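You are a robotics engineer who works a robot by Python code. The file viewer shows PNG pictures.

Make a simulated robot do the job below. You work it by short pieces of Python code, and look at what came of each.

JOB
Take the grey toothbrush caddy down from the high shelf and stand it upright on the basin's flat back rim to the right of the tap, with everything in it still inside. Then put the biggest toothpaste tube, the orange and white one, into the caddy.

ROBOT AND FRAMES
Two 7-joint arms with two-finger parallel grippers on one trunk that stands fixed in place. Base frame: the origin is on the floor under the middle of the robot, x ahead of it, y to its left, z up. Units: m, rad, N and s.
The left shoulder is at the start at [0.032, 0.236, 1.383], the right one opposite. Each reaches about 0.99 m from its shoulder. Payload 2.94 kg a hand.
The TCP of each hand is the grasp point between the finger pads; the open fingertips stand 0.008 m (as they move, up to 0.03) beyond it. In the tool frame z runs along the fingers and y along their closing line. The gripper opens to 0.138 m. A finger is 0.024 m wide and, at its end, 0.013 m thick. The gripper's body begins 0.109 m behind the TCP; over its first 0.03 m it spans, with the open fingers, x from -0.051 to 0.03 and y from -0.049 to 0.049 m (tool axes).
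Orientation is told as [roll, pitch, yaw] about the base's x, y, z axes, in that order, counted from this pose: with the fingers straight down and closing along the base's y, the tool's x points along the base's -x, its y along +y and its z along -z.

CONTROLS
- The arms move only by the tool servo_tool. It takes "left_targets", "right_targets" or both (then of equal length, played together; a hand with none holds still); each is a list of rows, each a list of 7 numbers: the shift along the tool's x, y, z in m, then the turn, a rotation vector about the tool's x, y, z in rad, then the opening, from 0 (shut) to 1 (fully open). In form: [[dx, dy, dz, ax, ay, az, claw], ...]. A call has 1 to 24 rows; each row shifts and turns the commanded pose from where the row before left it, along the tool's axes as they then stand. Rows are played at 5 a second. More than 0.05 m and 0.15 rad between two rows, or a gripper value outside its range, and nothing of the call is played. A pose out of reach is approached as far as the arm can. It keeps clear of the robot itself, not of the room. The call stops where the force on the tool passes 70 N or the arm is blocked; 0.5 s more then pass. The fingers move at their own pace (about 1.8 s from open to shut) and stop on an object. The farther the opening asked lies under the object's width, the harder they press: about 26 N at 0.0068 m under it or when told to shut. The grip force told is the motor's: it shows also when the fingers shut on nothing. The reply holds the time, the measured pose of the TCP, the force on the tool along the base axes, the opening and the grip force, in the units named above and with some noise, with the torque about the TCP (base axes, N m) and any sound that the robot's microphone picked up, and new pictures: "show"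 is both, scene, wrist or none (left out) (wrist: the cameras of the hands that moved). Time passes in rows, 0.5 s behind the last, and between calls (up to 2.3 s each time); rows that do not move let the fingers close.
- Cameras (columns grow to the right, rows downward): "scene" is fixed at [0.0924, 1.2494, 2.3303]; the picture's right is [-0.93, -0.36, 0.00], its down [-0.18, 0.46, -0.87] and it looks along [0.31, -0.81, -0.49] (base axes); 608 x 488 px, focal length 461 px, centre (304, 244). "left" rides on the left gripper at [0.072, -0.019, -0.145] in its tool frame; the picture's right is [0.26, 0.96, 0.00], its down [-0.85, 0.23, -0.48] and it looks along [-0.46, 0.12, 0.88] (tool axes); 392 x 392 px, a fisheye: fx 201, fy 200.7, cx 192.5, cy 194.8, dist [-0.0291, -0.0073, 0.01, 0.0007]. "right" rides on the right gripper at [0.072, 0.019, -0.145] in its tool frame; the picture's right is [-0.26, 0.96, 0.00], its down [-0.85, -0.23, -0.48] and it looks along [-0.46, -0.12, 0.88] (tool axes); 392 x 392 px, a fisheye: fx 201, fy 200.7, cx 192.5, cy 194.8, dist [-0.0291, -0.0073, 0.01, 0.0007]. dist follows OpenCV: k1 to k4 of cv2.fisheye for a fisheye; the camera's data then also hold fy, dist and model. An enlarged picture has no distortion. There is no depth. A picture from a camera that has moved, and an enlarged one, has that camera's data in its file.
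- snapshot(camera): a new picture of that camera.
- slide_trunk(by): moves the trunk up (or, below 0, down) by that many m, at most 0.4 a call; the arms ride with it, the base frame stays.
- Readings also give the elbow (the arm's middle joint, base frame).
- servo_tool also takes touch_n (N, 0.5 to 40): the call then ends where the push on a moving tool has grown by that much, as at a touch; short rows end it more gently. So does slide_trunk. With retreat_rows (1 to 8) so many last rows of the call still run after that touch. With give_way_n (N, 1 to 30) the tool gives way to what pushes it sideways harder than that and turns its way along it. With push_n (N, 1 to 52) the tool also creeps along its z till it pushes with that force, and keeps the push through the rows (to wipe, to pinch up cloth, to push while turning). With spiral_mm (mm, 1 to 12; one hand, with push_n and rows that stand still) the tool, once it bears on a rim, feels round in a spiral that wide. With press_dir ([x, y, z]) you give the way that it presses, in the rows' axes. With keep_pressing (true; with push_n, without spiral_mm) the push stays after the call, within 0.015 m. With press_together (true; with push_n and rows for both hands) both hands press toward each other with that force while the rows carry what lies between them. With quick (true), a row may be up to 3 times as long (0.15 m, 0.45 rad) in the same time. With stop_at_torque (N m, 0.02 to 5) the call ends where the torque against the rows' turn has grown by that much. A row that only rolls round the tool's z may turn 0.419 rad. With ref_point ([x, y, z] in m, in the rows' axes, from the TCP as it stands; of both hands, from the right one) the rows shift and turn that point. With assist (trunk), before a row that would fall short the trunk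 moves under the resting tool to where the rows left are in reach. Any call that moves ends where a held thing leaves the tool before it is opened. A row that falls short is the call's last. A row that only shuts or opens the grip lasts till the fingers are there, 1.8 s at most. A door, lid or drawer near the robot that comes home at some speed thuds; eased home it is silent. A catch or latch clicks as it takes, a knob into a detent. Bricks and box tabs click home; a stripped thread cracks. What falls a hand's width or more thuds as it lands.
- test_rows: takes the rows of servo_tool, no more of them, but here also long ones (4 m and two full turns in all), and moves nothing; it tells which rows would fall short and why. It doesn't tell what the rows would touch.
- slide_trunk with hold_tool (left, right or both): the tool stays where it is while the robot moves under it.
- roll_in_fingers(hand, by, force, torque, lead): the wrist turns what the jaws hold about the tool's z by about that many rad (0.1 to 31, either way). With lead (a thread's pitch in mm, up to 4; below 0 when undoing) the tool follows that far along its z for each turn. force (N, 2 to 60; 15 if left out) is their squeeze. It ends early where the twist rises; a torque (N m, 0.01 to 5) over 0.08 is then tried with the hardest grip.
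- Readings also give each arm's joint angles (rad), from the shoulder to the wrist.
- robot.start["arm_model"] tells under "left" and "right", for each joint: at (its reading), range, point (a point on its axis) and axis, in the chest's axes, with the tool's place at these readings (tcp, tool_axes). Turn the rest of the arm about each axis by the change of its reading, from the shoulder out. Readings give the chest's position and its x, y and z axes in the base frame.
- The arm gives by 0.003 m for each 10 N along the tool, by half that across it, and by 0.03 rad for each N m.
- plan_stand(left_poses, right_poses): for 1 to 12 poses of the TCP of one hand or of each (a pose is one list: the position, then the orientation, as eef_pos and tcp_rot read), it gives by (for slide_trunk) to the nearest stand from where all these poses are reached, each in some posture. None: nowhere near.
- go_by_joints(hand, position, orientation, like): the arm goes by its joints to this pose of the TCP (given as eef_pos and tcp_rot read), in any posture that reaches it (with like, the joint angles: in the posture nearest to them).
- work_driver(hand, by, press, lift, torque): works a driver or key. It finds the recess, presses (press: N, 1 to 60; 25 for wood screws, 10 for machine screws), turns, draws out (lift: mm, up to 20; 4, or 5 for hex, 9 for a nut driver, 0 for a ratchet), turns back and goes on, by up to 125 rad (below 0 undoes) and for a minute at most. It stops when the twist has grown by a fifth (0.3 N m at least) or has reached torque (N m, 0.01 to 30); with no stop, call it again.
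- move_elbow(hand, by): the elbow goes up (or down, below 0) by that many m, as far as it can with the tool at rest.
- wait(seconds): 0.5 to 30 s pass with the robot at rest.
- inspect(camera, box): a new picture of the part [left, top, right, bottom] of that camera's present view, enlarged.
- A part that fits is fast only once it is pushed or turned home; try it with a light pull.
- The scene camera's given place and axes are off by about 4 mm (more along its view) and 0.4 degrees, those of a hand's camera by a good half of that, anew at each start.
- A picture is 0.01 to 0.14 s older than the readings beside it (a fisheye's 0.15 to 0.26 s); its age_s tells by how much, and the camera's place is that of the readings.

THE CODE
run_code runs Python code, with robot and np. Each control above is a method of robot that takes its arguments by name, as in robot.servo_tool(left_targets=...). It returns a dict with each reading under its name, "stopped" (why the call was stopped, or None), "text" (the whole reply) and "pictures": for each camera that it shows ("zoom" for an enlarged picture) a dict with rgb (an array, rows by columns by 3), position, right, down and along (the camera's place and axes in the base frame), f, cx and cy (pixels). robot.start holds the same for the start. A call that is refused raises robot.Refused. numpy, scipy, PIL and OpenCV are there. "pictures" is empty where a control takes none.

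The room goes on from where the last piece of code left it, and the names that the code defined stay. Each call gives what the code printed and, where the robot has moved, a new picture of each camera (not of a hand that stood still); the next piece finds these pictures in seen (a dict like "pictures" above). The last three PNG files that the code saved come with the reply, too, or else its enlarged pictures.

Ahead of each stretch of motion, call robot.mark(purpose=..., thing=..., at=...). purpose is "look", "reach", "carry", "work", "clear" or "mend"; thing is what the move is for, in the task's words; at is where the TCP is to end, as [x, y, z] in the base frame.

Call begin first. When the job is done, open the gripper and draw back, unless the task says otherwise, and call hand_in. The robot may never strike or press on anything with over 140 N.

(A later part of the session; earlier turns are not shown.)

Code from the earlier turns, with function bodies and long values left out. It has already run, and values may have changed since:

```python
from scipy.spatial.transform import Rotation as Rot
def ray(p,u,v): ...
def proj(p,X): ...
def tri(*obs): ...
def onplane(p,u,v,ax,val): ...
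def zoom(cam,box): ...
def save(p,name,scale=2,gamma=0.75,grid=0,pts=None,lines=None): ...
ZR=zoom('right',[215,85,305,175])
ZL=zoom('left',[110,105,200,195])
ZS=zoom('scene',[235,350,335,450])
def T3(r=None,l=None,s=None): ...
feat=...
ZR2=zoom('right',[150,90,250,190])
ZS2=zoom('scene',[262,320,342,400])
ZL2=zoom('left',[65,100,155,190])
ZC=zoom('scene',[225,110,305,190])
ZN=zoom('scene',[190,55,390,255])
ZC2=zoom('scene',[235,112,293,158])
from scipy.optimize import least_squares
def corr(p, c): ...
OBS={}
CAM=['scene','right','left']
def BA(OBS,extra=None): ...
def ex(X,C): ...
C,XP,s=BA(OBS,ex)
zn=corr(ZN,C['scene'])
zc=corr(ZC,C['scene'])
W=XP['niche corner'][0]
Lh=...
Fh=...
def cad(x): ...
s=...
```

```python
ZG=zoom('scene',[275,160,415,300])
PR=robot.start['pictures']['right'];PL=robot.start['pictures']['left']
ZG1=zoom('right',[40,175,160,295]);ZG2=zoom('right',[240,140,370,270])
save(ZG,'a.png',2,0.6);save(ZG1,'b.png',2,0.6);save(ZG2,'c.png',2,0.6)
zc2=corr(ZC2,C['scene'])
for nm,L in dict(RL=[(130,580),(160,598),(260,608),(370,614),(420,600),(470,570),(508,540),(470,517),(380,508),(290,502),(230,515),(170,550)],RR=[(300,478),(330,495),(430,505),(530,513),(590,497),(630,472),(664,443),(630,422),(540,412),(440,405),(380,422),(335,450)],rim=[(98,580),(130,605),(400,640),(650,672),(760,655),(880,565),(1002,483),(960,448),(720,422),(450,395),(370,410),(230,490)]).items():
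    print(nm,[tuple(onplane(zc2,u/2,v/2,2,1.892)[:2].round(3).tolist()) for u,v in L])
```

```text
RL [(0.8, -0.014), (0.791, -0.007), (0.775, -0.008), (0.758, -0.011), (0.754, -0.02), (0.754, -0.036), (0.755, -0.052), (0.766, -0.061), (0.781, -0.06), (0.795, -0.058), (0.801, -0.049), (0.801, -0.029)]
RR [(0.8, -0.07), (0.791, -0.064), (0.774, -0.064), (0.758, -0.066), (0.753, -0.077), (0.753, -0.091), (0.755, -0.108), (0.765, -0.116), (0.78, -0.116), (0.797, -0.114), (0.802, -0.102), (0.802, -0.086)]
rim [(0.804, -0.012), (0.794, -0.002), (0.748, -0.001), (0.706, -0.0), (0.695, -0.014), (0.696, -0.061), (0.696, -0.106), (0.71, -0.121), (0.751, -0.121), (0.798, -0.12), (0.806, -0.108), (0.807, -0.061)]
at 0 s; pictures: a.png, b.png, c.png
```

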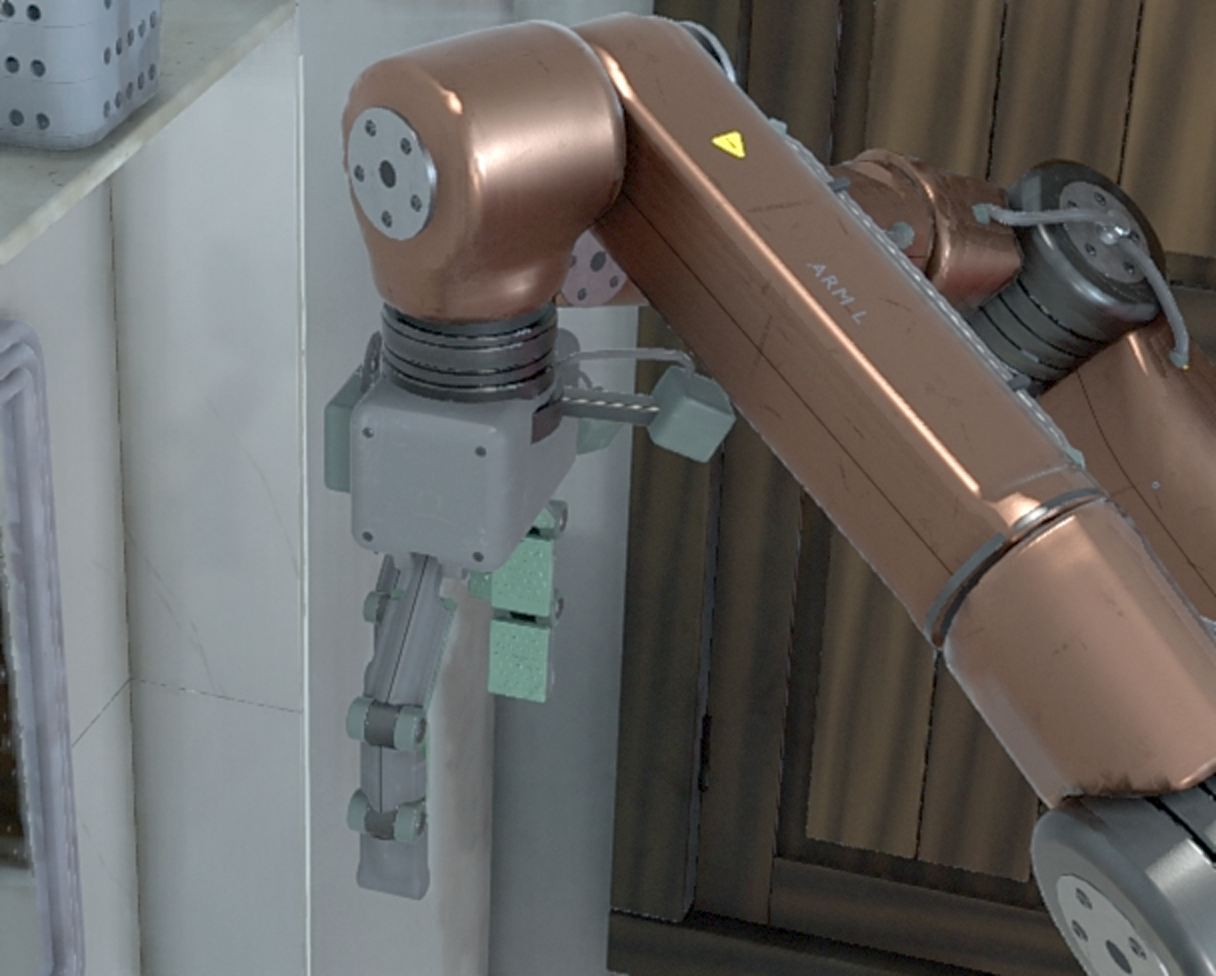

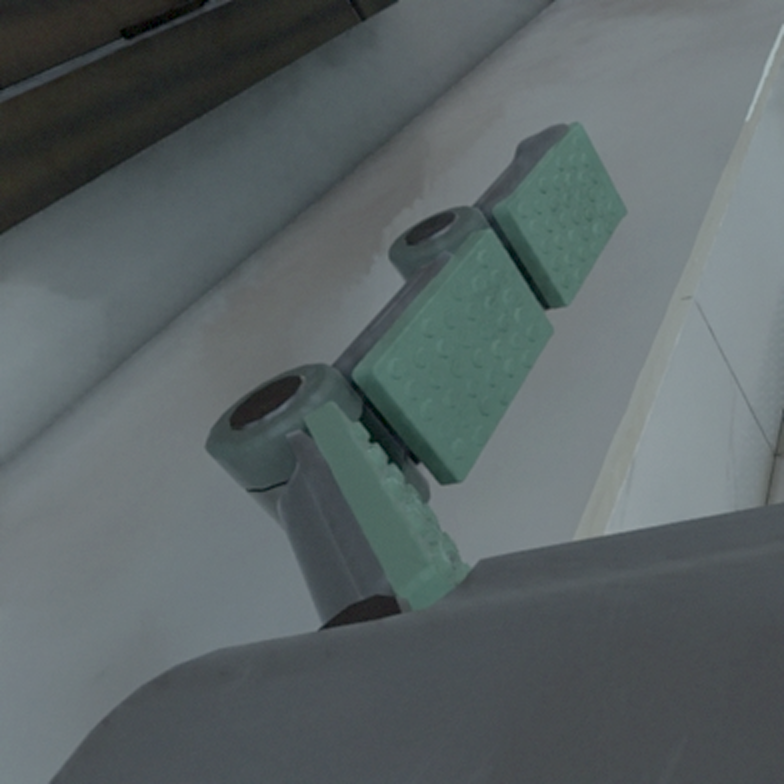

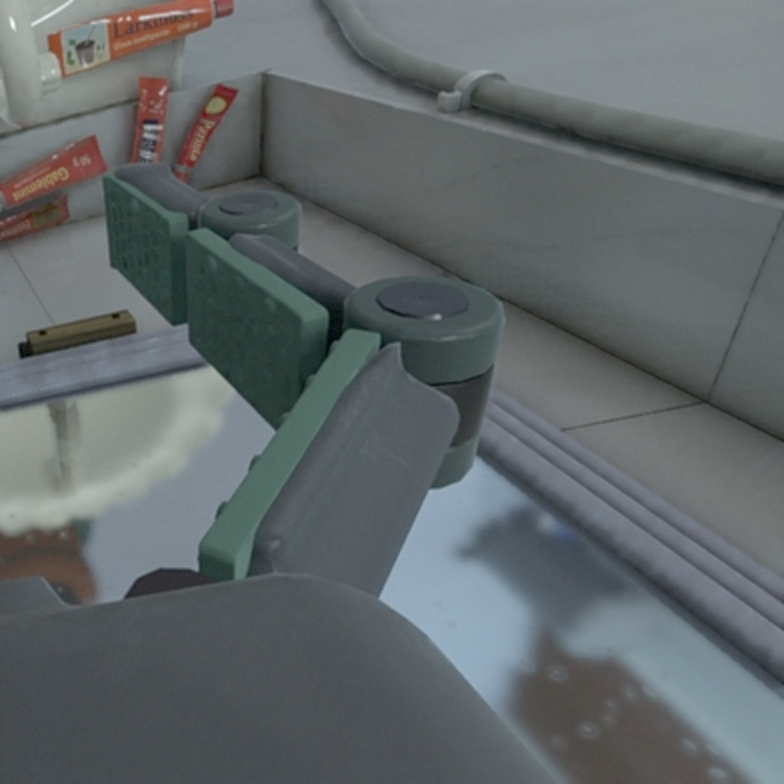

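```python
R0=np.diag([-1.,1.,-1.])
def rpy2R(r): return Rot.from_euler('xyz',r).as_matrix()@R0
def R2rpy(R): return Rot.from_matrix(R@R0.T).as_euler('xyz')
S=robot.start
def pose(S,h): return np.array(S[h+'_eef_pos'],float),rpy2R(S[h+'_tcp_rot'])
p,R=pose(S,'right')
def toolpt(pic,u,v,xt,p=p,R=R):
    o,d=ray(pic,u,v);o=R.T@(o-p);d=R.T@d;return (o+d*(xt-o[0])/d[0]).round(4)
for nm,uv in dict(tip=(581,123),tipout=(520,143),d0=(503,207),m1=(492,230),m0=(366,375),j=(430,228),j2=(266,400),p1=(335,403),p0=(415,580)).items(): print(nm,toolpt(ZG1,uv[0]/2,uv[1]/2,0.012 if nm[0]!='j' else 0.014))
for nm,uv in dict(tip=(104,177),d0=(172,224),m1=(187,234),m0=(305,320),j=(248,204),j2=(423,300),j2o=(503,315),p1=(345,330),p0=(201,546)).items(): print(nm,toolpt(ZG2,uv[0]/2,uv[1]/2,0.012 if nm[0]!='j' else 0.014))
AM=robot.start['arm_model']
def fk(h,q,cp,cR):
    m=AM[h];T=np.eye(4);pts=[];axs=[]
    for i in range(7):
        a=np.array(m['axis'][i]);a=a/np.linalg.norm(a);pt=np.array(m['point'][i])
        pts.append(T[:3,:3]@pt+T[:3,3]);axs.append(T[:3,:3]@a)
        Ri=Rot.from_rotvec(a*(q[i]-m['at'][i])).as_matrix();Ti=np.eye(4);Ti[:3,:3]=Ri;Ti[:3,3]=pt-Ri@pt;T=T@Ti
    p=T[:3,:3]@np.array(m['tcp'])+T[:3,3];R=T[:3,:3]@np.array(m['tool_axes']).T
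    return cp+cR@p,cR@R,cp+np.array(pts)@cR.T,np.array(axs)@cR.T
def chest(S): return np.array(S['chest position']),np.array(S['chest axes']).T
for h in('left','right'):
    o=fk(h,S[h+'_joint angles'],*chest(S));print(o[0],S[h+'_eef_pos']);print(o[1].round(3))
for pit in (15,20,25):
    th=-np.radians(90-pit)
    print(pit,robot.plan_stand(right_poses=[[0.755,-0.061,1.85,0,th,0],[0.60,-0.061,1.85,0,th,0],[0.60,-0.08,1.4,0,th,0],[0.64,-0.105,0.93,0,th,0]])['text'])
```

```text
tip [ 0.012  -0.0723  0.0123]
tipout [ 0.012  -0.0855  0.0097]
d0 [ 0.012  -0.0752 -0.0192]
m1 [ 0.012  -0.0734 -0.0272]
m0 [ 0.012  -0.0753 -0.0608]
j [ 0.014  -0.0855 -0.0247]
j2 [ 0.014  -0.0867 -0.0642]
p1 [ 0.012  -0.0768 -0.0654]
p0 [ 0.012 -0.047 -0.095]
tip [0.012  0.0662 0.0111]
d0 [ 0.012   0.0677 -0.0214]
m1 [ 0.012   0.068  -0.0269]
m0 [ 0.012   0.0688 -0.0606]
j [ 0.014   0.0794 -0.025 ]
j2 [ 0.014   0.0806 -0.0647]
j2o [ 0.014   0.085  -0.0711]
p1 [ 0.012   0.0714 -0.0647]
p0 [ 0.012   0.0398 -0.0941]
[0.42715055 0.24760605 1.64686029] [0.4285, 0.2496, 1.6449]
[[-1.    -0.001  0.001]
 [-0.001  1.     0.001]
 [-0.001  0.001 -1.   ]]
[ 0.55732743 -0.1164771   1.46895143] [0.5573, -0.1144, 1.4691]
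[[-1.     0.001 -0.001]
 [ 0.001  1.     0.   ]
 [ 0.001  0.    -1.   ]]
15 by: 0.1
20 by: 0.1
25 by: 0.2
at 0 s; pictures: scene
```

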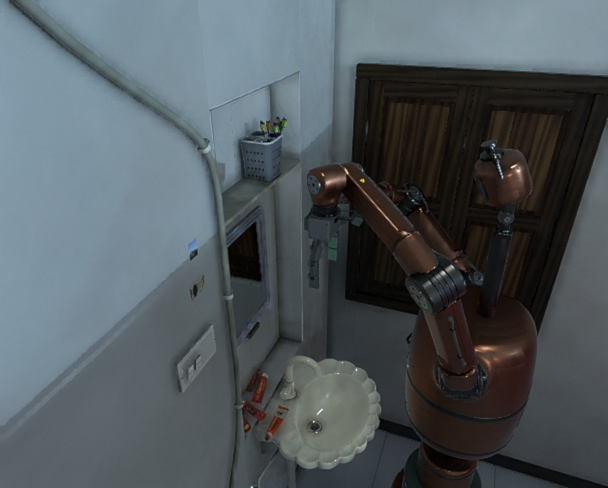

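```python
from scipy.spatial.transform import Slerp
from scipy.interpolate import PchipInterpolator
ST=dict(robot.start)
def upd(r):
    ST.update({k:v for k,v in r.items() if k!='pictures'});return r
def dense(wps,n=400,smooth=True):
    P=np.array([w[0] for w in wps],float);Rs=Rot.from_matrix([w[1] for w in wps]);G=np.array([w[2] for w in wps],float)
    d=np.maximum(np.linalg.norm(np.diff(P,axis=0),axis=1),(Rs[:-1].inv()*Rs[1:]).magnitude()/3)+1e-6
    s=np.r_[0,np.cumsum(d)];t=np.linspace(0,s[-1],n)
    PP=PchipInterpolator(s,P)(t) if smooth and len(wps)>2 else np.array([np.interp(t,s,P[:,i]) for i in range(3)]).T
    return PP,Slerp(s,Rs)(np.clip(t,0,s[-1])),np.interp(t,s,G)
def sample(wps,N,ramp=(0.25,0.25),smooth=True):
    PP,RR,GG=dense(wps,2000,smooth)
    d=np.maximum(np.linalg.norm(np.diff(PP,axis=0),axis=1),(RR[:-1].inv()*RR[1:]).magnitude()/3)+1e-9
    s=np.r_[0,np.cumsum(d)]
    u=(np.arange(N)+.5)/N;v=np.minimum(1,np.minimum(u/max(ramp[0],1e-6),(1-u)/max(ramp[1],1e-6)));c=np.cumsum(v)/v.sum()*s[-1]
    idx=np.minimum(np.searchsorted(s,c),len(s)-1)
    return [(PP[i],RR[int(i)].as_matrix(),GG[i]) for i in idx]
def torows(p,R,poses):
    rows=[]
    for q,Q,g in poses:
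        rows.append([*(R.T@(q-p)),*Rot.from_matrix(R.T@Q).as_rotvec(),float(np.clip(g,0,1))]);p,R=q,Q
    return [[float(a) for a in r] for r in rows]
GR={'left':1.0,'right':1.0}
def mk(h,wps,N,ramp=(0.25,0.25),smooth=True,start=None):
    p,R=start if start else pose(ST,h)
    ps=sample([(p,R,GR[h])]+wps,N,ramp,smooth);rows=torows(p,R,ps);a=np.array(rows)
    print(h,'max step',np.linalg.norm(a[:,:3],axis=1).max().round(4),np.linalg.norm(a[:,3:6],axis=1).max().round(3))
    return rows
def go(left=None,right=None,**kw):
    a={}
    if left is not None:a['left_targets']=left
    if right is not None:a['right_targets']=right
    r=upd(robot.servo_tool(**a,**kw))
    if left is not None:GR['left']=left[-1][6]
    if right is not None:GR['right']=right[-1][6]
    print(r['text']);return r
RG=rpy2R([0,-np.radians(75),0])
print([onplane(zc,880/2,120/2,1,y) for y in(-0.08,-0.1,-0.12)])
robot.mark(purpose='reach',thing='grey toothbrush caddy',at=[0.752,-0.061,1.845])
r=upd(robot.slide_trunk(by=0.1));print(r['text'])
rows=mk('right',[([0.57,-0.085,1.73],rpy2R([0,-np.radians(42),0]),1),([0.635,-0.061,1.85],RG,1)],14)
print(robot.test_rows(right_targets=rows)['text'])
```

```text
[array([ 0.6675, -0.08  ,  1.9498]), array([ 0.6762, -0.1   ,  1.9441]), array([ 0.6848, -0.12  ,  1.9383])]
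t: 1.9
left_eef_pos: [0.4287, 0.2487, 1.7446]
left_tcp_rot: [0.001, 0.001, 0.002]
left_force: [-0.2, -0.4, 0.3]
left_torque: [0.03, 0.01, 0.01]
left_grip_width: 0.1382
left_finger_force: 0.0
left_joint angles: [2.878, 0.93, -2.283, 1.162, 2.697, -2.009, 0.553]
left_elbow: [0.1322, 0.339, 1.8307]
right_eef_pos: [0.5602, -0.1145, 1.567]
right_tcp_rot: [0.0, 0.004, 0.0]
right_force: [0.0, 0.3, 0.0]
right_torque: [-0.01, 0.04, -0.01]
right_grip_width: 0.1379
right_finger_force: 0.1
right_joint angles: [1.993, 0.833, -1.108, 1.374, 2.04, -2.012, 1.134]
right_elbow: [0.3428, -0.3526, 1.664]
trunk travel left (down, up): [-0.613, 0.121]
chest position: [0.0011, -0.0, 1.4428]
chest axes: [[1.0, 0.0, -0.0039], [0.0, 1.0, -0.0001], [0.0039, 0.0001, 1.0]]
right max step 0.0312 0.124
every row is in reach
at 2 s; pictures: scene, right, left
```

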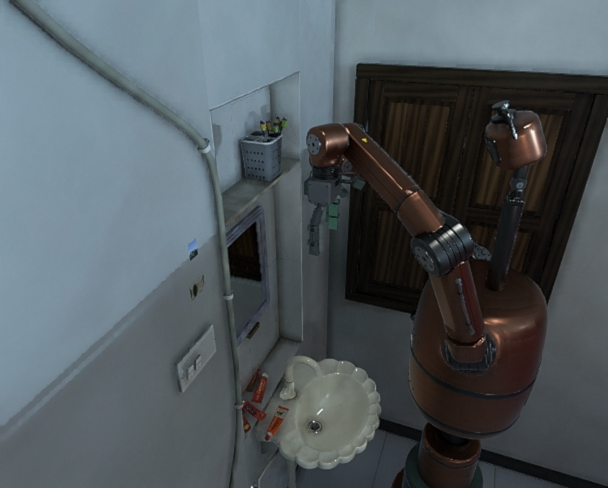

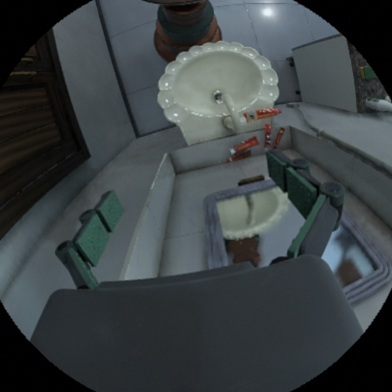

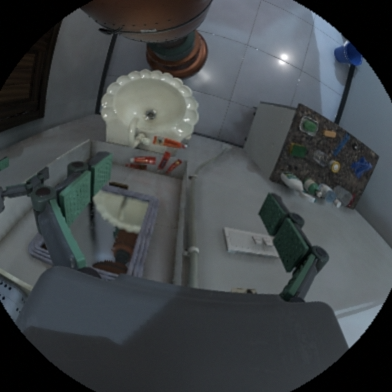

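```python
r=go(right=rows)
A1=robot.snapshot(camera='right')['pictures']['right'];A1pose=pose(ST,'right')
A1z=zoom('right',[115,115,275,275])
save(A1,'a.png',2.5);save(A1z,'b.png',2.5)
```

```text
t: 5.2
left_eef_pos: [0.4294, 0.2495, 1.7448]
left_tcp_rot: [0.001, 0.0, 0.002]
left_force: [-0.5, 0.1, 1.3]
left_torque: [0.0, 0.0, -0.04]
left_grip_width: 0.1382
left_finger_force: 0.0
left_joint angles: [2.878, 0.929, -2.281, 1.161, 2.697, -2.011, 0.553]
left_elbow: [0.1322, 0.339, 1.8307]
right_eef_pos: [0.6318, -0.0618, 1.851]
right_tcp_rot: [0.004, -1.313, -0.004]
right_force: [0.2, 0.1, -0.3]
right_torque: [-0.01, -0.01, -0.01]
right_grip_width: 0.1379
right_finger_force: 0.0
right_joint angles: [2.332, 0.927, -1.361, 1.634, 1.152, -1.401, 1.269]
right_elbow: [0.2678, -0.3563, 1.7506]
right joints allow a turn about the tool's z of: [2.967, -4.363]
trunk travel left (down, up): [-0.613, 0.121]
chest position: [0.0007, 0.0001, 1.4428]
chest axes: [[1.0, 0.0, -0.0036], [0.0, 1.0, -0.0001], [0.0036, 0.0001, 1.0]]
at 5 s; pictures: scene, right, a.png, b.png
```

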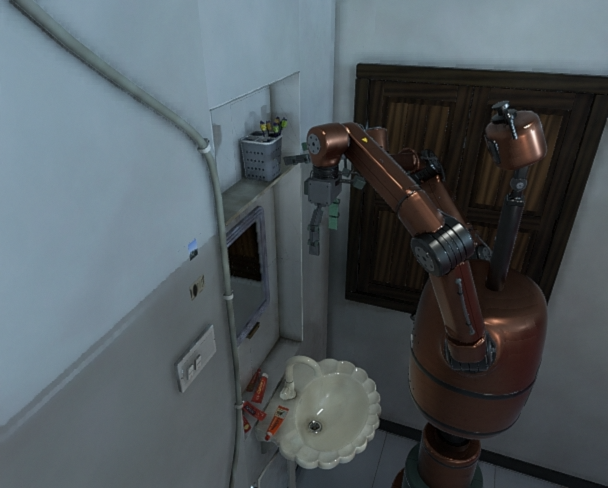

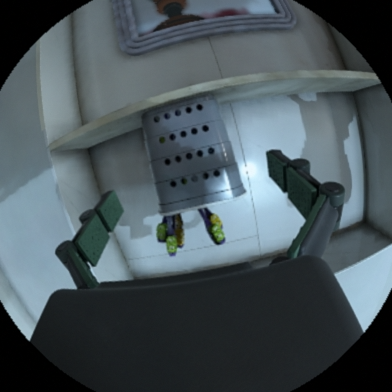

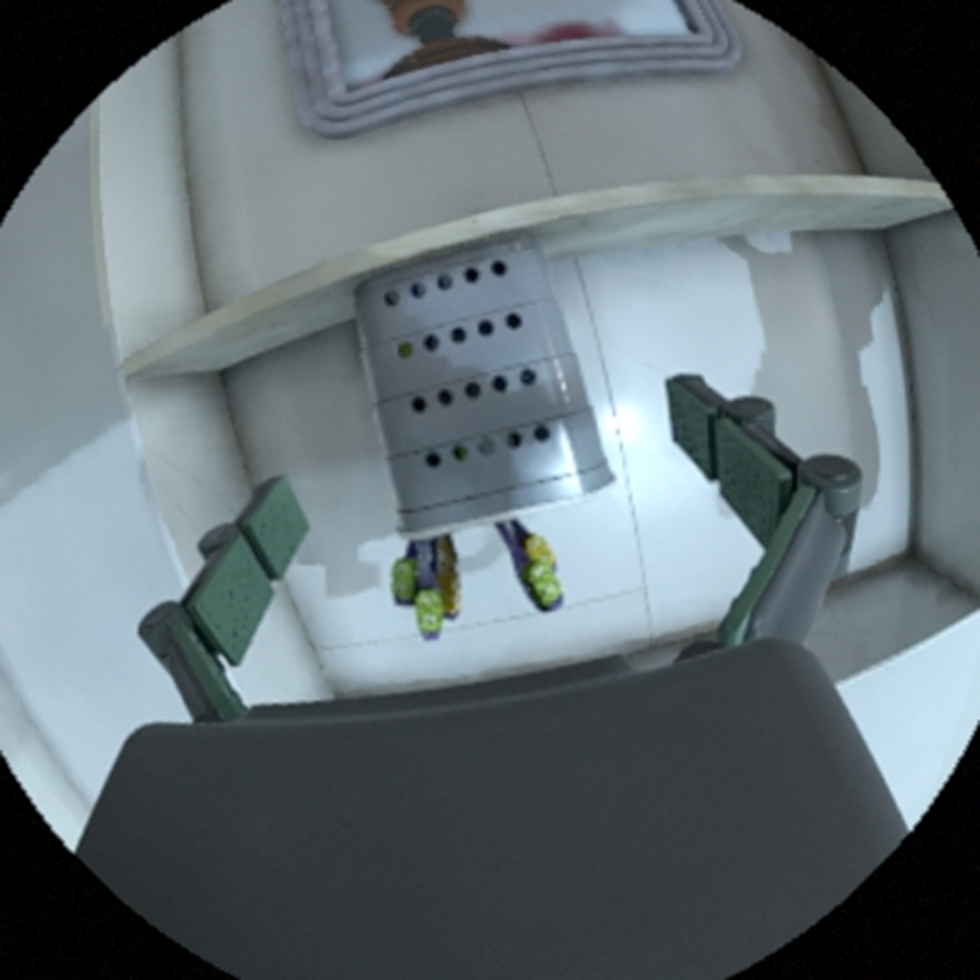

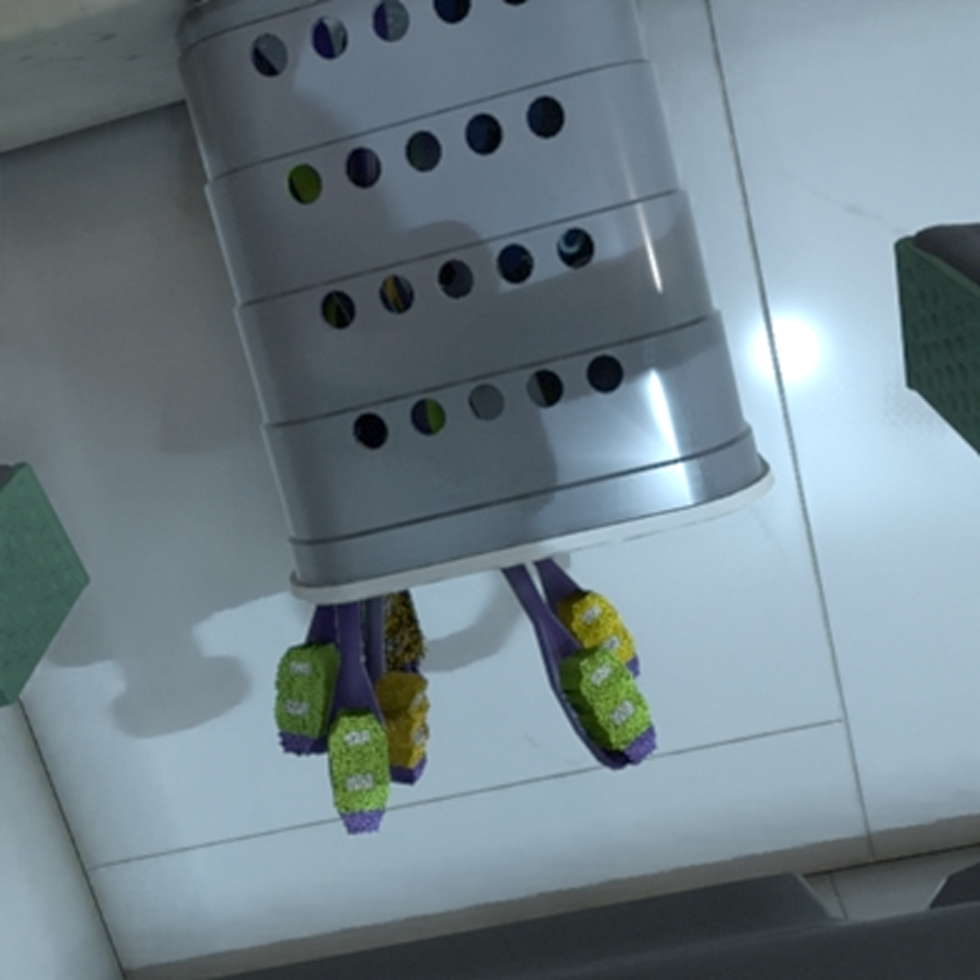

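```python
FhR=[[(604,373),(545,388),(486,402),(428,416),(370,430)],[(575,247),(514,263),(455,278),(396,294),(338,309)],[(545,117),(483,134),(423,151),(363,167),(304,184)],[None,None,(390,20),(329,37),(269,54)]]
for i in range(4):
    for j in (0,2,4):
        if FhR[i][j]:
            OBS[f'h{i}{j}']=[('right',A1z,FhR[i][j][0]/2.5,FhR[i][j][1]/2.5),('scene',ZC,Fh[i][j][0]/2,Fh[i][j][1]/2)]
for nm,a,b in [('bG1',(359,781),(1068,236)),('bG2',(622,712),(872,344)),('bY1',(611,645),(610,302))]:
    OBS[nm]=[('right',A1z,a[0]/2.5,a[1]/2.5),('scene',ZC2,b[0]/2,b[1]/2)]
p0,R0r=pose(robot.start,'right')
def ex2(X,C):
    a=corr(ZG1,C['right']);b=corr(ZG2,C['right'])
    j1=toolpt_(a,215,114,.014,p0,R0r);j2=toolpt_(b,124,102,.014,p0,R0r);k1=toolpt_(a,133,200,.014,p0,R0r);k2=toolpt_(b,211.5,150,.014,p0,R0r)
    return ex(X,C)+[(j1[1]+j2[1])/0.001,(k1[1]+k2[1])/0.001,(j1[2]-j2[2])/.001,(k1[2]-k2[2])/.001]
def toolpt_(pic,u,v,xt,p,R):
    o,d=ray(pic,u,v);o=R.T@(o-p);d=R.T@d;return (o+d*(xt-o[0])/d[0])
C,XP,s=BA(OBS,ex2)
print(s.cost,{k:v.round(4) for k,v in C.items()})
for k,v in XP.items(): print(k,v.round(4))
print(np.round(ex2(XP,C),2))
a=corr(A1z,C['right'])
for uv in [(262,427),(719,312),(290,540),(751,428),(291,582),(773,476),(205,185),(647,60)]: print(uv,onplane(a,uv[0]/2.5,uv[1]/2.5,0,0.716))
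print(R0r.T@(PR['position']-p0), A1pose[1].T@(A1['position']-A1pose[0]))
```

```text
12.363500657414708 {'scene': array([-0.006 , -0.0083, -0.0015, -0.0007,  0.0004, -0.0004]), 'right': array([ 0.0002, -0.0006, -0.0004,  0.0029,  0.0009, -0.0017]), 'left': array([-0.0013,  0.004 , -0.0008,  0.0002,  0.    ,  0.0014])}
drain [0.5264 0.0282 0.6999]
crimp front [0.61   0.0981 0.8542]
crimp back [0.6558 0.0982 0.8556]
cap end [0.6262 0.2698 0.8764]
hes1 [0.6682 0.1755 0.8836]
hes2 [0.6792 0.2063 0.8751]
gab1 [0.7168 0.1299 0.875 ]
gab2 [0.7577 0.1389 0.8807]
paz1 [0.6967 0.2525 0.8823]
paz2 [0.7104 0.2771 0.8743]
niche corner [0.6988 0.3092 0.8706]
niche back corner [0.8102 0.3015 0.8738]
fern1 [0.7724 0.093  0.8805]
fern2 [0.8041 0.095  0.8732]
nr [ 0.7007 -0.261   0.8725]
nrb [ 0.8111 -0.2613  0.8734]
h00 [ 0.7017 -0.0358  1.8548]
h02 [ 0.7015 -0.0619  1.8547]
h04 [ 0.7017 -0.0881  1.8545]
h10 [ 0.703  -0.0357  1.8278]
h12 [ 0.703  -0.0617  1.8276]
h14 [ 0.7029 -0.0878  1.8276]
h20 [ 0.7043 -0.0355  1.801 ]
h22 [ 0.7044 -0.0615  1.8009]
h24 [ 0.7042 -0.0876  1.8008]
h32 [ 0.7056 -0.0613  1.7745]
h34 [ 0.7056 -0.0874  1.7741]
bG1 [ 0.6885 -0.1102  1.9292]
bG2 [ 0.6938 -0.0493  1.9284]
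bY1 [ 0.7371 -0.0497  1.9302]
[ 0.96 -0.19  0.09 -0.16 -0.11  0.1   0.3 ]
(262, 427) [ 0.716  -0.1157  1.8497]
(719, 312) [ 0.716 -0.008  1.85 ]
(290, 540) [ 0.716  -0.1174  1.8777]
(751, 428) [ 0.716  -0.0063  1.8773]
(291, 582) [ 0.716  -0.1204  1.8879]
(773, 476) [ 0.716  -0.0037  1.8895]
(205, 185) [ 0.716  -0.1117  1.7942]
(647, 60) [ 0.716  -0.0118  1.7946]
[ 0.07058666  0.0183     -0.14325911] [ 0.07101033  0.0193468  -0.14530008]
at 5 s; pictures: none, as the robot has not moved
```

```python
rows=mk('right',[([0.749,-0.0617,1.843],RG,1)],8,ramp=(0.25,0.5))
r=go(right=rows)
p,R=pose(ST,'right')
if not r['stopped'] and abs(p[1]+0.0617)<0.003 and np.linalg.norm(r['right_force'])<3:
    r=go(right=[[0,0,0,0,0,0,0.70]]*3)
A2=robot.snapshot(camera='right')['pictures']['right'];A2pose=pose(ST,'right')
save(A2,'a.png',2.5);save(zoom('scene',[225,105,325,185]),'b.png',2)
```

```text
right max step 0.0235 0.001
t: 7.1
left_eef_pos: [0.4294, 0.2494, 1.7449]
left_tcp_rot: [0.001, 0.0, 0.002]
left_force: [-0.2, 0.3, -0.6]
left_torque: [0.02, 0.0, -0.02]
left_grip_width: 0.1382
left_finger_force: 0.2
left_joint angles: [2.878, 0.929, -2.281, 1.161, 2.697, -2.011, 0.553]
left_elbow: [0.1322, 0.339, 1.8307]
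right_eef_pos: [0.7493, -0.0623, 1.8436]
right_tcp_rot: [0.004, -1.307, -0.002]
right_force: [0.4, 0.0, 1.1]
right_torque: [0.01, 0.01, -0.02]
right_grip_width: 0.1379
right_finger_force: 0.0
right_joint angles: [2.239, 0.752, -1.407, 1.25, 1.103, -1.213, 1.101]
right_elbow: [0.3114, -0.3012, 1.7275]
right joints allow a turn about the tool's z of: [2.793, -4.189]
trunk travel left (down, up): [-0.613, 0.121]
chest position: [0.0006, -0.0, 1.4427]
chest axes: [[1.0, 0.0, -0.0035], [0.0, 1.0, -0.0001], [0.0035, 0.0001, 1.0]]
t: 8.4
left_eef_pos: [0.4294, 0.2492, 1.7449]
left_tcp_rot: [0.001, 0.0, 0.002]
left_force: [-0.6, -0.3, 0.2]
left_mean force: [-0.34, 0.02, 0.12]
left_torque: [0.0, -0.02, 0.0]
left_grip_width: 0.1382
left_finger_force: 0.0
left_joint angles: [2.878, 0.929, -2.281, 1.161, 2.697, -2.011, 0.553]
left_elbow: [0.1322, 0.339, 1.8307]
right_eef_pos: [0.7494, -0.0626, 1.8432]
right_tcp_rot: [0.002, -1.306, 0.0]
right_force: [-0.2, -1.1, 1.3]
right_mean force: [-0.29, -0.36, 0.27]
right_torque: [-0.04, -0.01, 0.0]
right_grip_width: 0.111
right_finger_force: 26.1
right_joint angles: [2.238, 0.754, -1.407, 1.251, 1.101, -1.213, 1.103]
right_elbow: [0.3114, -0.3012, 1.7275]
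right joints allow a turn about the tool's z of: [2.793, -4.189]
trunk travel left (down, up): [-0.613, 0.121]
chest position: [0.0006, -0.0001, 1.4427]
chest axes: [[1.0, 0.0, -0.0035], [0.0, 1.0, 0.0], [0.0035, 0.0, 1.0]]
at 8 s; pictures: scene, right, a.png, b.png
```

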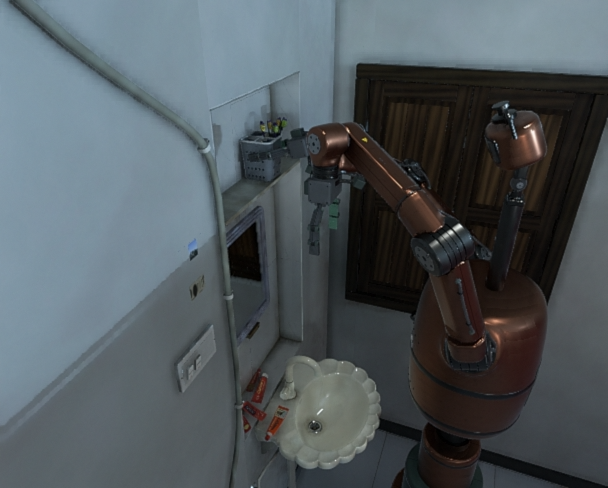

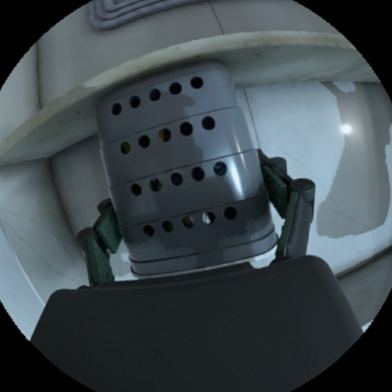

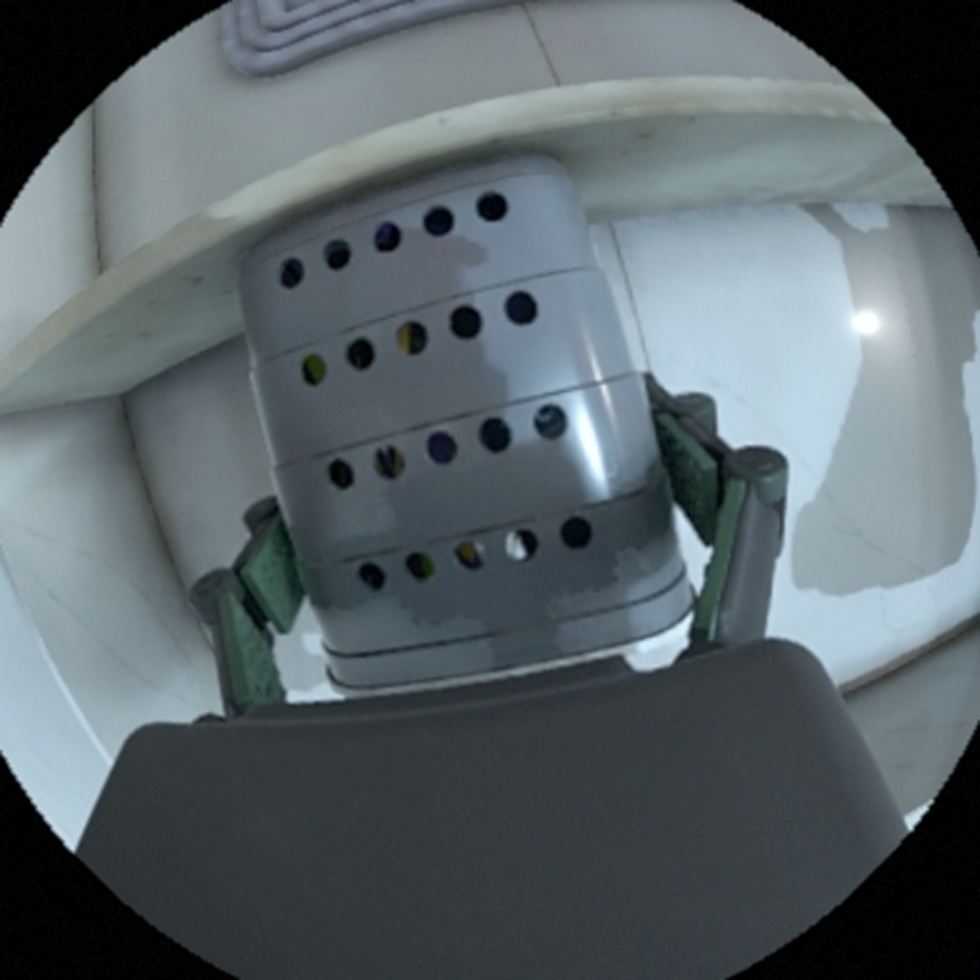

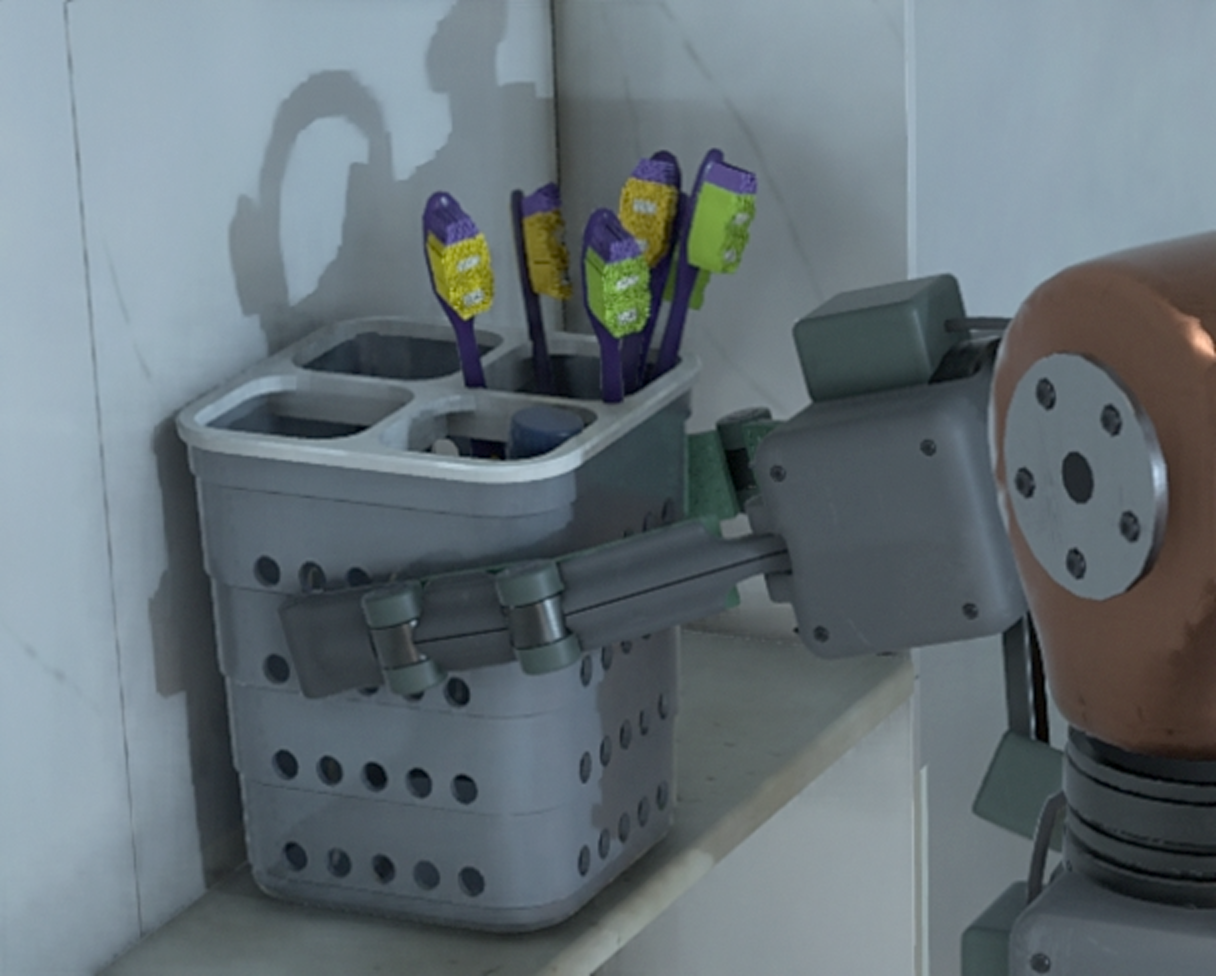

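```python
def ctri(*obs): return tri(*[(corr(p,C[c]),u,v) for c,p,u,v in obs])
print('pipe clamp',ctri(('left',ZL,923/2.5,915/2.5),('scene',ZS,155/2,535/2),('right',ZG2,483/2,92/2)))
print('tap top',ctri(('left',ZL,212/2.5,400/2.5),('scene',ZS,770/2,95/2),('right',ZR,232/2.5,450/2.5)))
print('spout',ctri(('left',ZL,258/2.5,252/2.5),('scene',ZS,928/2,240/2),('right',ZR,165/2.5,295/2.5)))
zr2=corr(ZR2,C['right'])
for uv in [(393,650),(305,455),(290,420),(330,350),(400,305),(500,340),(600,345),(700,335),(718,400),(600,590),(850,522)]:
    print(uv,onplane(zr2,uv[0]/2.5,uv[1]/2.5,2,0.854))
def tubeR(u,beta,gamma,sgn):
    u=np.array(u,float);u/=np.linalg.norm(u);up=np.array([0,0,1.])-u*u[2];up/=np.linalg.norm(up);side=np.cross(up,u)
    b,g=np.radians([beta,gamma]);n=np.cos(g)*up+np.sin(g)*side
    z=-(np.cos(b)*u+np.sin(b)*n);x=sgn*(-np.sin(b)*u+np.cos(b)*n)
    return np.array([x,np.cross(z,x),z]).T
def insR(beta,az,sgn):
    u=np.array([0,0,1.]);b,a=np.radians([beta,az]);n=np.array([np.cos(a),np.sin(a),0])
    z=-(np.cos(b)*u+np.sin(b)*n);x=sgn*(-np.sin(b)*u+np.cos(b)*n)
    return np.array([x,np.cross(z,x),z]).T
def ik(h,p,R,q0,cp,cR=np.eye(3),it=60):
    rg=np.array(AM[h]['range']);q=np.array(q0,float);mid=rg.mean(1);hw=(rg[:,1]-rg[:,0])/2
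    for k in range(it):
        P,Q,pts,axs=fk(h,q,cp,cR)
        e=np.r_[p-P,0.3*Rot.from_matrix(R@Q.T).as_rotvec()]
        J=np.vstack([np.cross(axs,P-pts).T,0.3*axs.T])
        Ji=J.T@np.linalg.inv(J@J.T+1e-4*np.eye(6))
        dq=Ji@e+(np.eye(7)-Ji@J)@(-0.15*((q-mid)/hw)**5)
        q=np.clip(q+dq*min(1,0.3/max(abs(dq).max(),1e-9)),rg[:,0],rg[:,1])
    return q,np.linalg.norm(e),pts
U=XP['cap end']-(XP['crimp front']+XP['crimp back'])/2;print(U,np.linalg.norm(U))
for cz in (1.34,1.24,1.14):
  for beta,gamma,sgn in [(35,30,-1),(35,30,1),(30,60,-1),(30,60,1),(30,90,1),(30,90,-1)]:
    R=tubeR(U,beta,gamma,sgn);q,e,pts=ik('left',np.array([0.626,0.255,0.876])-0.028*R[:,2],R,[0.8,0.6,-0.8,1.2,0.5,-0.5,0],np.array([0,0,cz]))
    print(cz,beta,gamma,sgn,q.round(2),round(e,4),pts[3].round(2),pts[5].round(2))
  for az,sgn in [(225,1),(225,-1),(135,1),(135,-1)]:
    R=insR(30,az,sgn);q,e,pts=ik('left',np.array([0.668,-0.072,1.015])-0.028*R[:,2],R,[1.3,0.3,-1.2,1.0,1.8,-1,0],np.array([0,0,cz]))
    print(' ins',cz,az,sgn,q.round(2),round(e,4),pts[3].round(2),pts[5].round(2))
```

```text
pipe clamp (array([0.6896, 0.3339, 1.0978]), [0.0011, 0.0003, 0.0011])
tap top (array([0.575 , 0.0222, 1.057 ]), [0.0062, 0.0111, 0.005])
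spout (array([0.5227, 0.0173, 0.9983]), [0.0019, 0.0018, 0.0016])
(393, 650) [ 0.697 -0.161  0.854]
(305, 455) [ 0.6043 -0.1748  0.854 ]
(290, 420) [ 0.5888 -0.1768  0.854 ]
(330, 350) [ 0.5663 -0.1522  0.854 ]
(400, 305) [ 0.5572 -0.1191  0.854 ]
(500, 340) [ 0.5812 -0.0822  0.854 ]
(600, 345) [ 0.5941 -0.0422  0.854 ]
(700, 335) [ 0.6013 -0.0009  0.854 ]
(718, 400) [0.6288 0.0018 0.854 ]
(600, 590) [ 0.6949 -0.0639  0.854 ]
(850, 522) [0.6944 0.0487 0.854 ]
[-0.00670176  0.17163193  0.0214986 ] 0.17310292131256805
1.34 35 30 -1 [ 0.93  1.1  -1.72  1.27  0.08  0.62  0.32] 0.0 [0.26 0.53 1.26] [0.54 0.47 1.05]
1.34 35 30 1 [ 0.35  0.65 -0.18  1.45  1.5  -1.2   1.38] 0.0 [0.18 0.46 1.07] [0.54 0.47 1.05]
1.34 30 60 -1 [ 0.64  1.05 -1.41  1.25  0.26  0.69 -0.44] 0.0 [0.21 0.54 1.19] [0.49 0.49 0.98]
1.34 30 60 1 [ 0.25  0.59 -0.07  1.39  1.73 -1.08  0.67] 0.0 [0.14 0.45 1.05] [0.49 0.49 0.98]
1.34 30 90 1 [ 0.25  0.43  0.15  1.19  1.86 -1.22 -0.08] 0.0 [0.15 0.4  1.02] [0.47 0.49 0.91]
1.34 30 90 -1 [ 0.37  0.78 -0.9   0.96 -0.06  0.96 -0.83] 0.0 [0.17 0.49 1.09] [0.47 0.49 0.91]
 ins 1.34 225 1 [ 1.62  0.09 -1.63  1.14  1.27 -1.54  2.21] 0.0 [0.4  0.13 1.34] [ 0.57 -0.17  1.26]
 ins 1.34 225 -1 [ 1.67  0.09 -1.7   1.15  1.34 -1.48 -0.92] 0.0 [0.4  0.13 1.36] [ 0.57 -0.17  1.26]
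 ins 1.34 135 1 [ 1.33  0.59 -1.39  1.67  1.09 -0.98  0.68] 0.0 [0.4  0.34 1.3 ] [0.57 0.03 1.26]
 ins 1.34 135 -1 [ 0.76 -0.33 -0.08  1.47  0.04 -1.71  2.83] 0.0001 [0.26 0.09 1.09] [0.57 0.03 1.26]
1.24 35 30 -1 [ 0.49  1.04 -0.5   1.65  1.83 -0.95 -1.59] 0.0 [0.19 0.55 1.08] [0.54 0.47 1.05]
1.24 35 30 1 [ 0.38  0.79 -0.18  1.65  1.57 -1.23  1.59] 0.0 [0.18 0.5  1.01] [0.54 0.47 1.05]
1.24 30 60 -1 [ 0.75  1.25 -1.44  1.52  0.3   0.59 -0.36] 0.0 [0.2  0.57 1.16] [0.49 0.49 0.98]
1.24 30 60 1 [ 0.23  0.72 -0.06  1.64  1.72 -1.05  0.93] 0.0 [0.13 0.49 0.97] [0.49 0.49 0.98]
1.24 30 90 1 [ 0.18  0.53  0.12  1.52  1.86 -1.12  0.21] 0.0 [0.12 0.44 0.93] [0.47 0.49 0.91]
1.24 30 90 -1 [ 0.35  0.99 -0.85  1.32 -0.05  0.77 -0.72] 0.0 [0.15 0.54 1.04] [0.47 0.49 0.91]
 ins 1.24 225 1 [ 1.84  0.16 -1.67  1.21  1.5  -1.54  2.18] 0.0 [0.39 0.13 1.33] [ 0.57 -0.17  1.26]
 ins 1.24 225 -1 [ 1.85  0.16 -1.69  1.21  1.52 -1.52 -0.96] 0.0 [0.39 0.13 1.34] [ 0.57 -0.17  1.26]
 ins 1.24 135 1 [ 1.5   0.66 -1.35  1.73  1.28 -1.05  0.67] 0.0 [0.4  0.35 1.27] [0.57 0.03 1.26]
 ins 1.24 135 -1 [ 0.95 -0.37  0.03  1.51  0.02 -1.9   2.84] 0.0001 [0.3  0.07 1.04] [0.57 0.03 1.26]
1.14 35 30 -1 [ 0.57  1.17 -0.47  1.76  1.9  -0.99 -1.44] 0.0 [0.19 0.57 1.04] [0.54 0.47 1.05]
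1.14 35 30 1 [ 0.46  0.93 -0.17  1.77  1.67 -1.26  1.76] 0.0 [0.19 0.53 0.96] [0.54 0.47 1.05]
1.14 30 60 -1 [ 0.91  1.41 -1.48  1.69  0.27  0.55 -0.21] 0.0 [0.19 0.59 1.13] [0.49 0.49 0.98]
1.14 30 60 1 [ 0.27  0.83 -0.02  1.81  1.74 -1.06  1.16] 0.0 [0.14 0.52 0.91] [0.49 0.49 0.98]
1.14 30 90 1 [ 0.19  0.65  0.12  1.74  1.86 -1.04  0.46] 0.0 [0.12 0.48 0.86] [0.47 0.49 0.91]
1.14 30 90 -1 [ 0.38  1.18 -0.83  1.56  0.02  0.65 -0.62] 0.0 [0.14 0.58 1.  ] [0.47 0.49 0.91]
 ins 1.14 225 1 [ 2.01  0.2  -1.67  1.16  1.66 -1.58  2.08] 0.0 [0.37 0.13 1.3 ] [ 0.57 -0.17  1.26]
 ins 1.14 225 -1 [ 2.01  0.2  -1.67  1.16  1.66 -1.58 -1.06] 0.0 [0.37 0.13 1.3 ] [ 0.57 -0.17  1.26]
 ins 1.14 135 1 [ 1.65  0.7  -1.29  1.7   1.47 -1.14  0.62] 0.0 [0.4  0.34 1.23] [0.57 0.03 1.26]
 ins 1.14 135 -1 [ 1.18 -0.38  0.18  1.47 -0.01 -2.01  2.85] 0.0145 [0.33 0.05 1.01] [0.57 0.03 1.26]
at 8 s; pictures: none, as the robot has not moved
```

```python
robot.mark(purpose='carry',thing='grey toothbrush caddy',at=[0.636,-0.101,0.94])
pG,RG2=pose(ST,'right')
rows=mk('right',[(pG+[-0.003,0,0.012],RG2,0.70),(pG+[-0.02,0,0.018],RG2,0.70)],4,ramp=(0.4,0.3))
r=go(right=rows)
save(zoom('scene',[225,105,325,185]),'b.png',2)
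```

```text
right max step 0.0115 0.0
t: 9.9
left_eef_pos: [0.4296, 0.2496, 1.7448]
left_tcp_rot: [0.001, 0.0, 0.002]
left_force: [0.7, -0.9, 0.7]
left_torque: [-0.01, -0.01, -0.04]
left_grip_width: 0.1382
left_finger_force: 0.1
left_joint angles: [2.876, 0.929, -2.281, 1.161, 2.697, -2.011, 0.553]
left_elbow: [0.1322, 0.339, 1.8307]
right_eef_pos: [0.7288, -0.0607, 1.8608]
right_tcp_rot: [0.004, -1.306, -0.002]
right_force: [0.6, -0.5, -1.3]
right_torque: [0.03, -0.04, -0.02]
right_grip_width: 0.111
right_finger_force: 25.9
right_joint angles: [2.265, 0.764, -1.382, 1.262, 1.121, -1.253, 1.089]
right_elbow: [0.3041, -0.3053, 1.732]
right joints allow a turn about the tool's z of: [2.793, -4.189]
trunk travel left (down, up): [-0.613, 0.121]
chest position: [0.0007, 0.0002, 1.4427]
chest axes: [[1.0, 0.0, -0.0036], [0.0, 1.0, -0.0002], [0.0036, 0.0002, 1.0]]
at 10 s; pictures: scene, right, b.png
```

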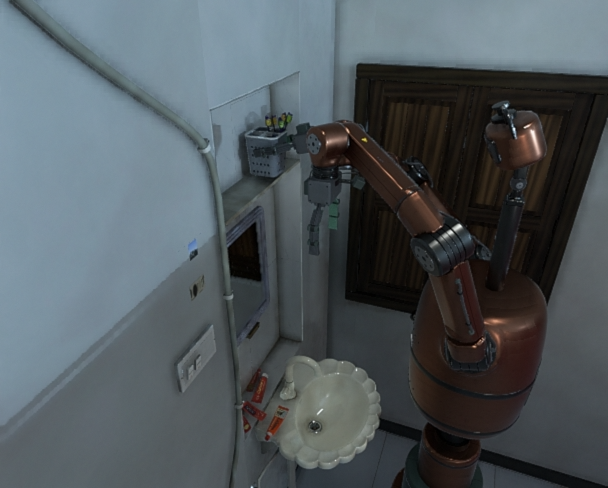

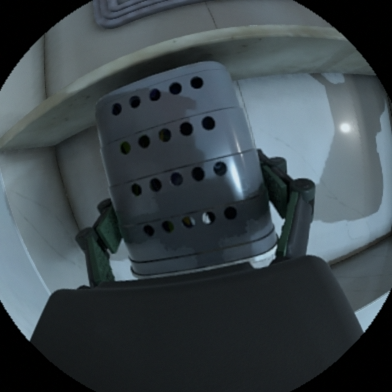

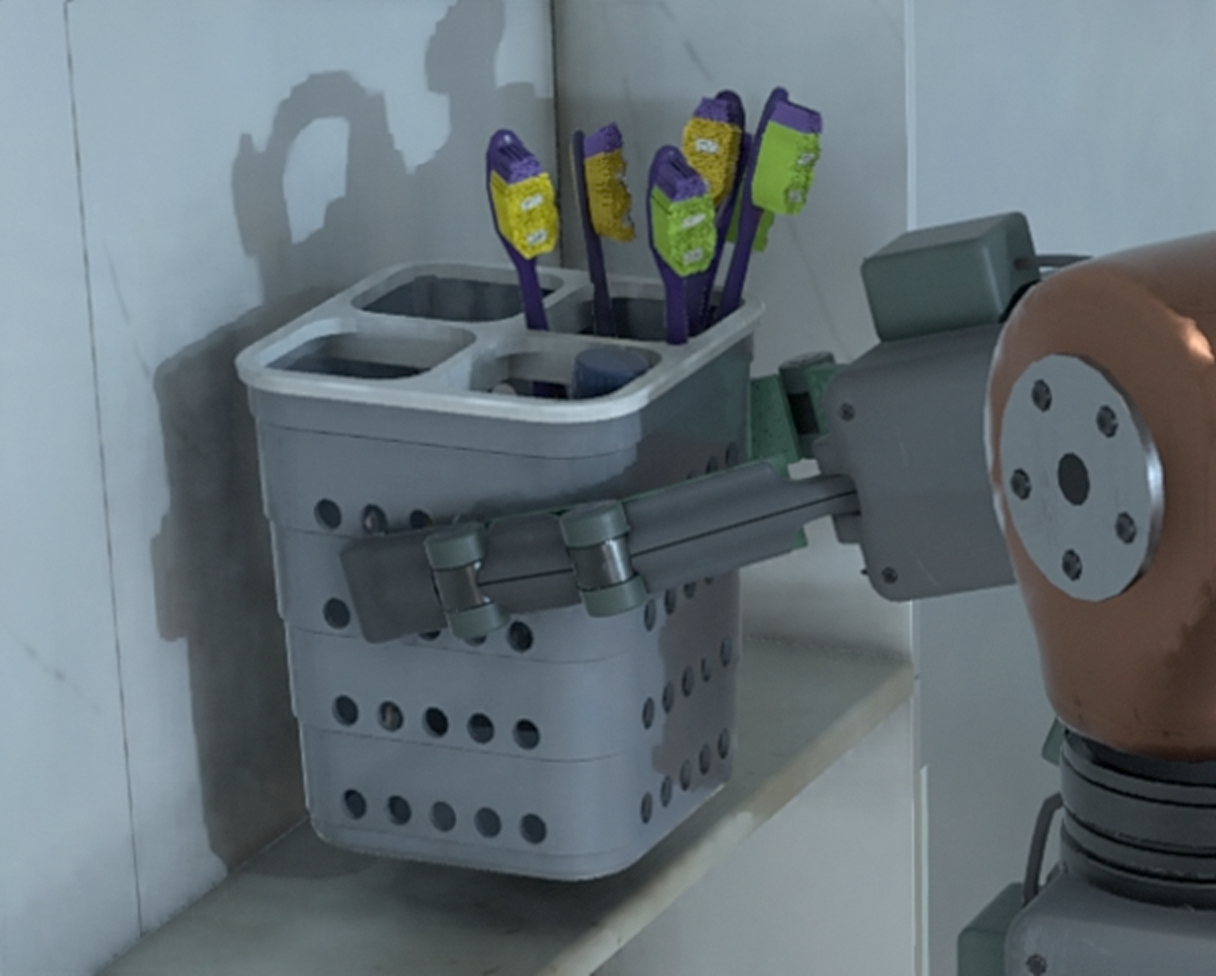

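```python
wp=[([0.645,-0.066,1.862],RG2,.7),([0.612,-0.072,1.845],RG2,.7),([0.605,-0.08,1.78],RG2,.7),([0.615,-0.10,1.50],RG2,.7)]
rows=mk('right',wp,18)
t=robot.test_rows(right_targets=rows);print(t['text'])
print(robot.test_rows(right_targets=mk('right',wp+[([0.635,-0.10,1.09],RG2,.7)],24))['text'])
if 'every row' in t['text']:
    r=go(right=rows)
    B1=zoom('scene',[265,215,355,305]);B1pose=pose(ST,'right');save(B1,'a.png',2)
    B2=robot.snapshot(camera='left')['pictures']['left'];save(B2,'b.png',2.5)
```

```text
right max step 0.0348 0.0
every row is in reach
right max step 0.0493 0.0
every row is in reach
t: 14.7
left_eef_pos: [0.4297, 0.2492, 1.7448]
left_tcp_rot: [0.001, 0.0, 0.002]
left_force: [0.8, -0.7, -0.5]
left_torque: [0.01, -0.01, 0.01]
left_grip_width: 0.1382
left_finger_force: 0.0
left_joint angles: [2.878, 0.929, -2.281, 1.161, 2.697, -2.009, 0.553]
left_elbow: [0.1322, 0.339, 1.8307]
right_eef_pos: [0.6162, -0.1007, 1.5009]
right_tcp_rot: [0.004, -1.308, -0.005]
right_force: [0.3, 0.2, -1.9]
right_torque: [0.01, -0.03, 0.02]
right_grip_width: 0.111
right_finger_force: 25.4
right_joint angles: [1.847, 1.091, -1.614, 2.363, 0.49, -1.48, 1.89]
right_elbow: [0.3144, -0.4486, 1.6134]
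right joints allow a turn about the tool's z of: [2.793, -5.411]
trunk travel left (down, up): [-0.613, 0.121]
chest position: [0.0008, -0.0001, 1.4429]
chest axes: [[1.0, 0.0, -0.0037], [0.0, 1.0, 0.0], [0.0037, 0.0, 1.0]]
at 15 s; pictures: scene, right, a.png, b.png
```

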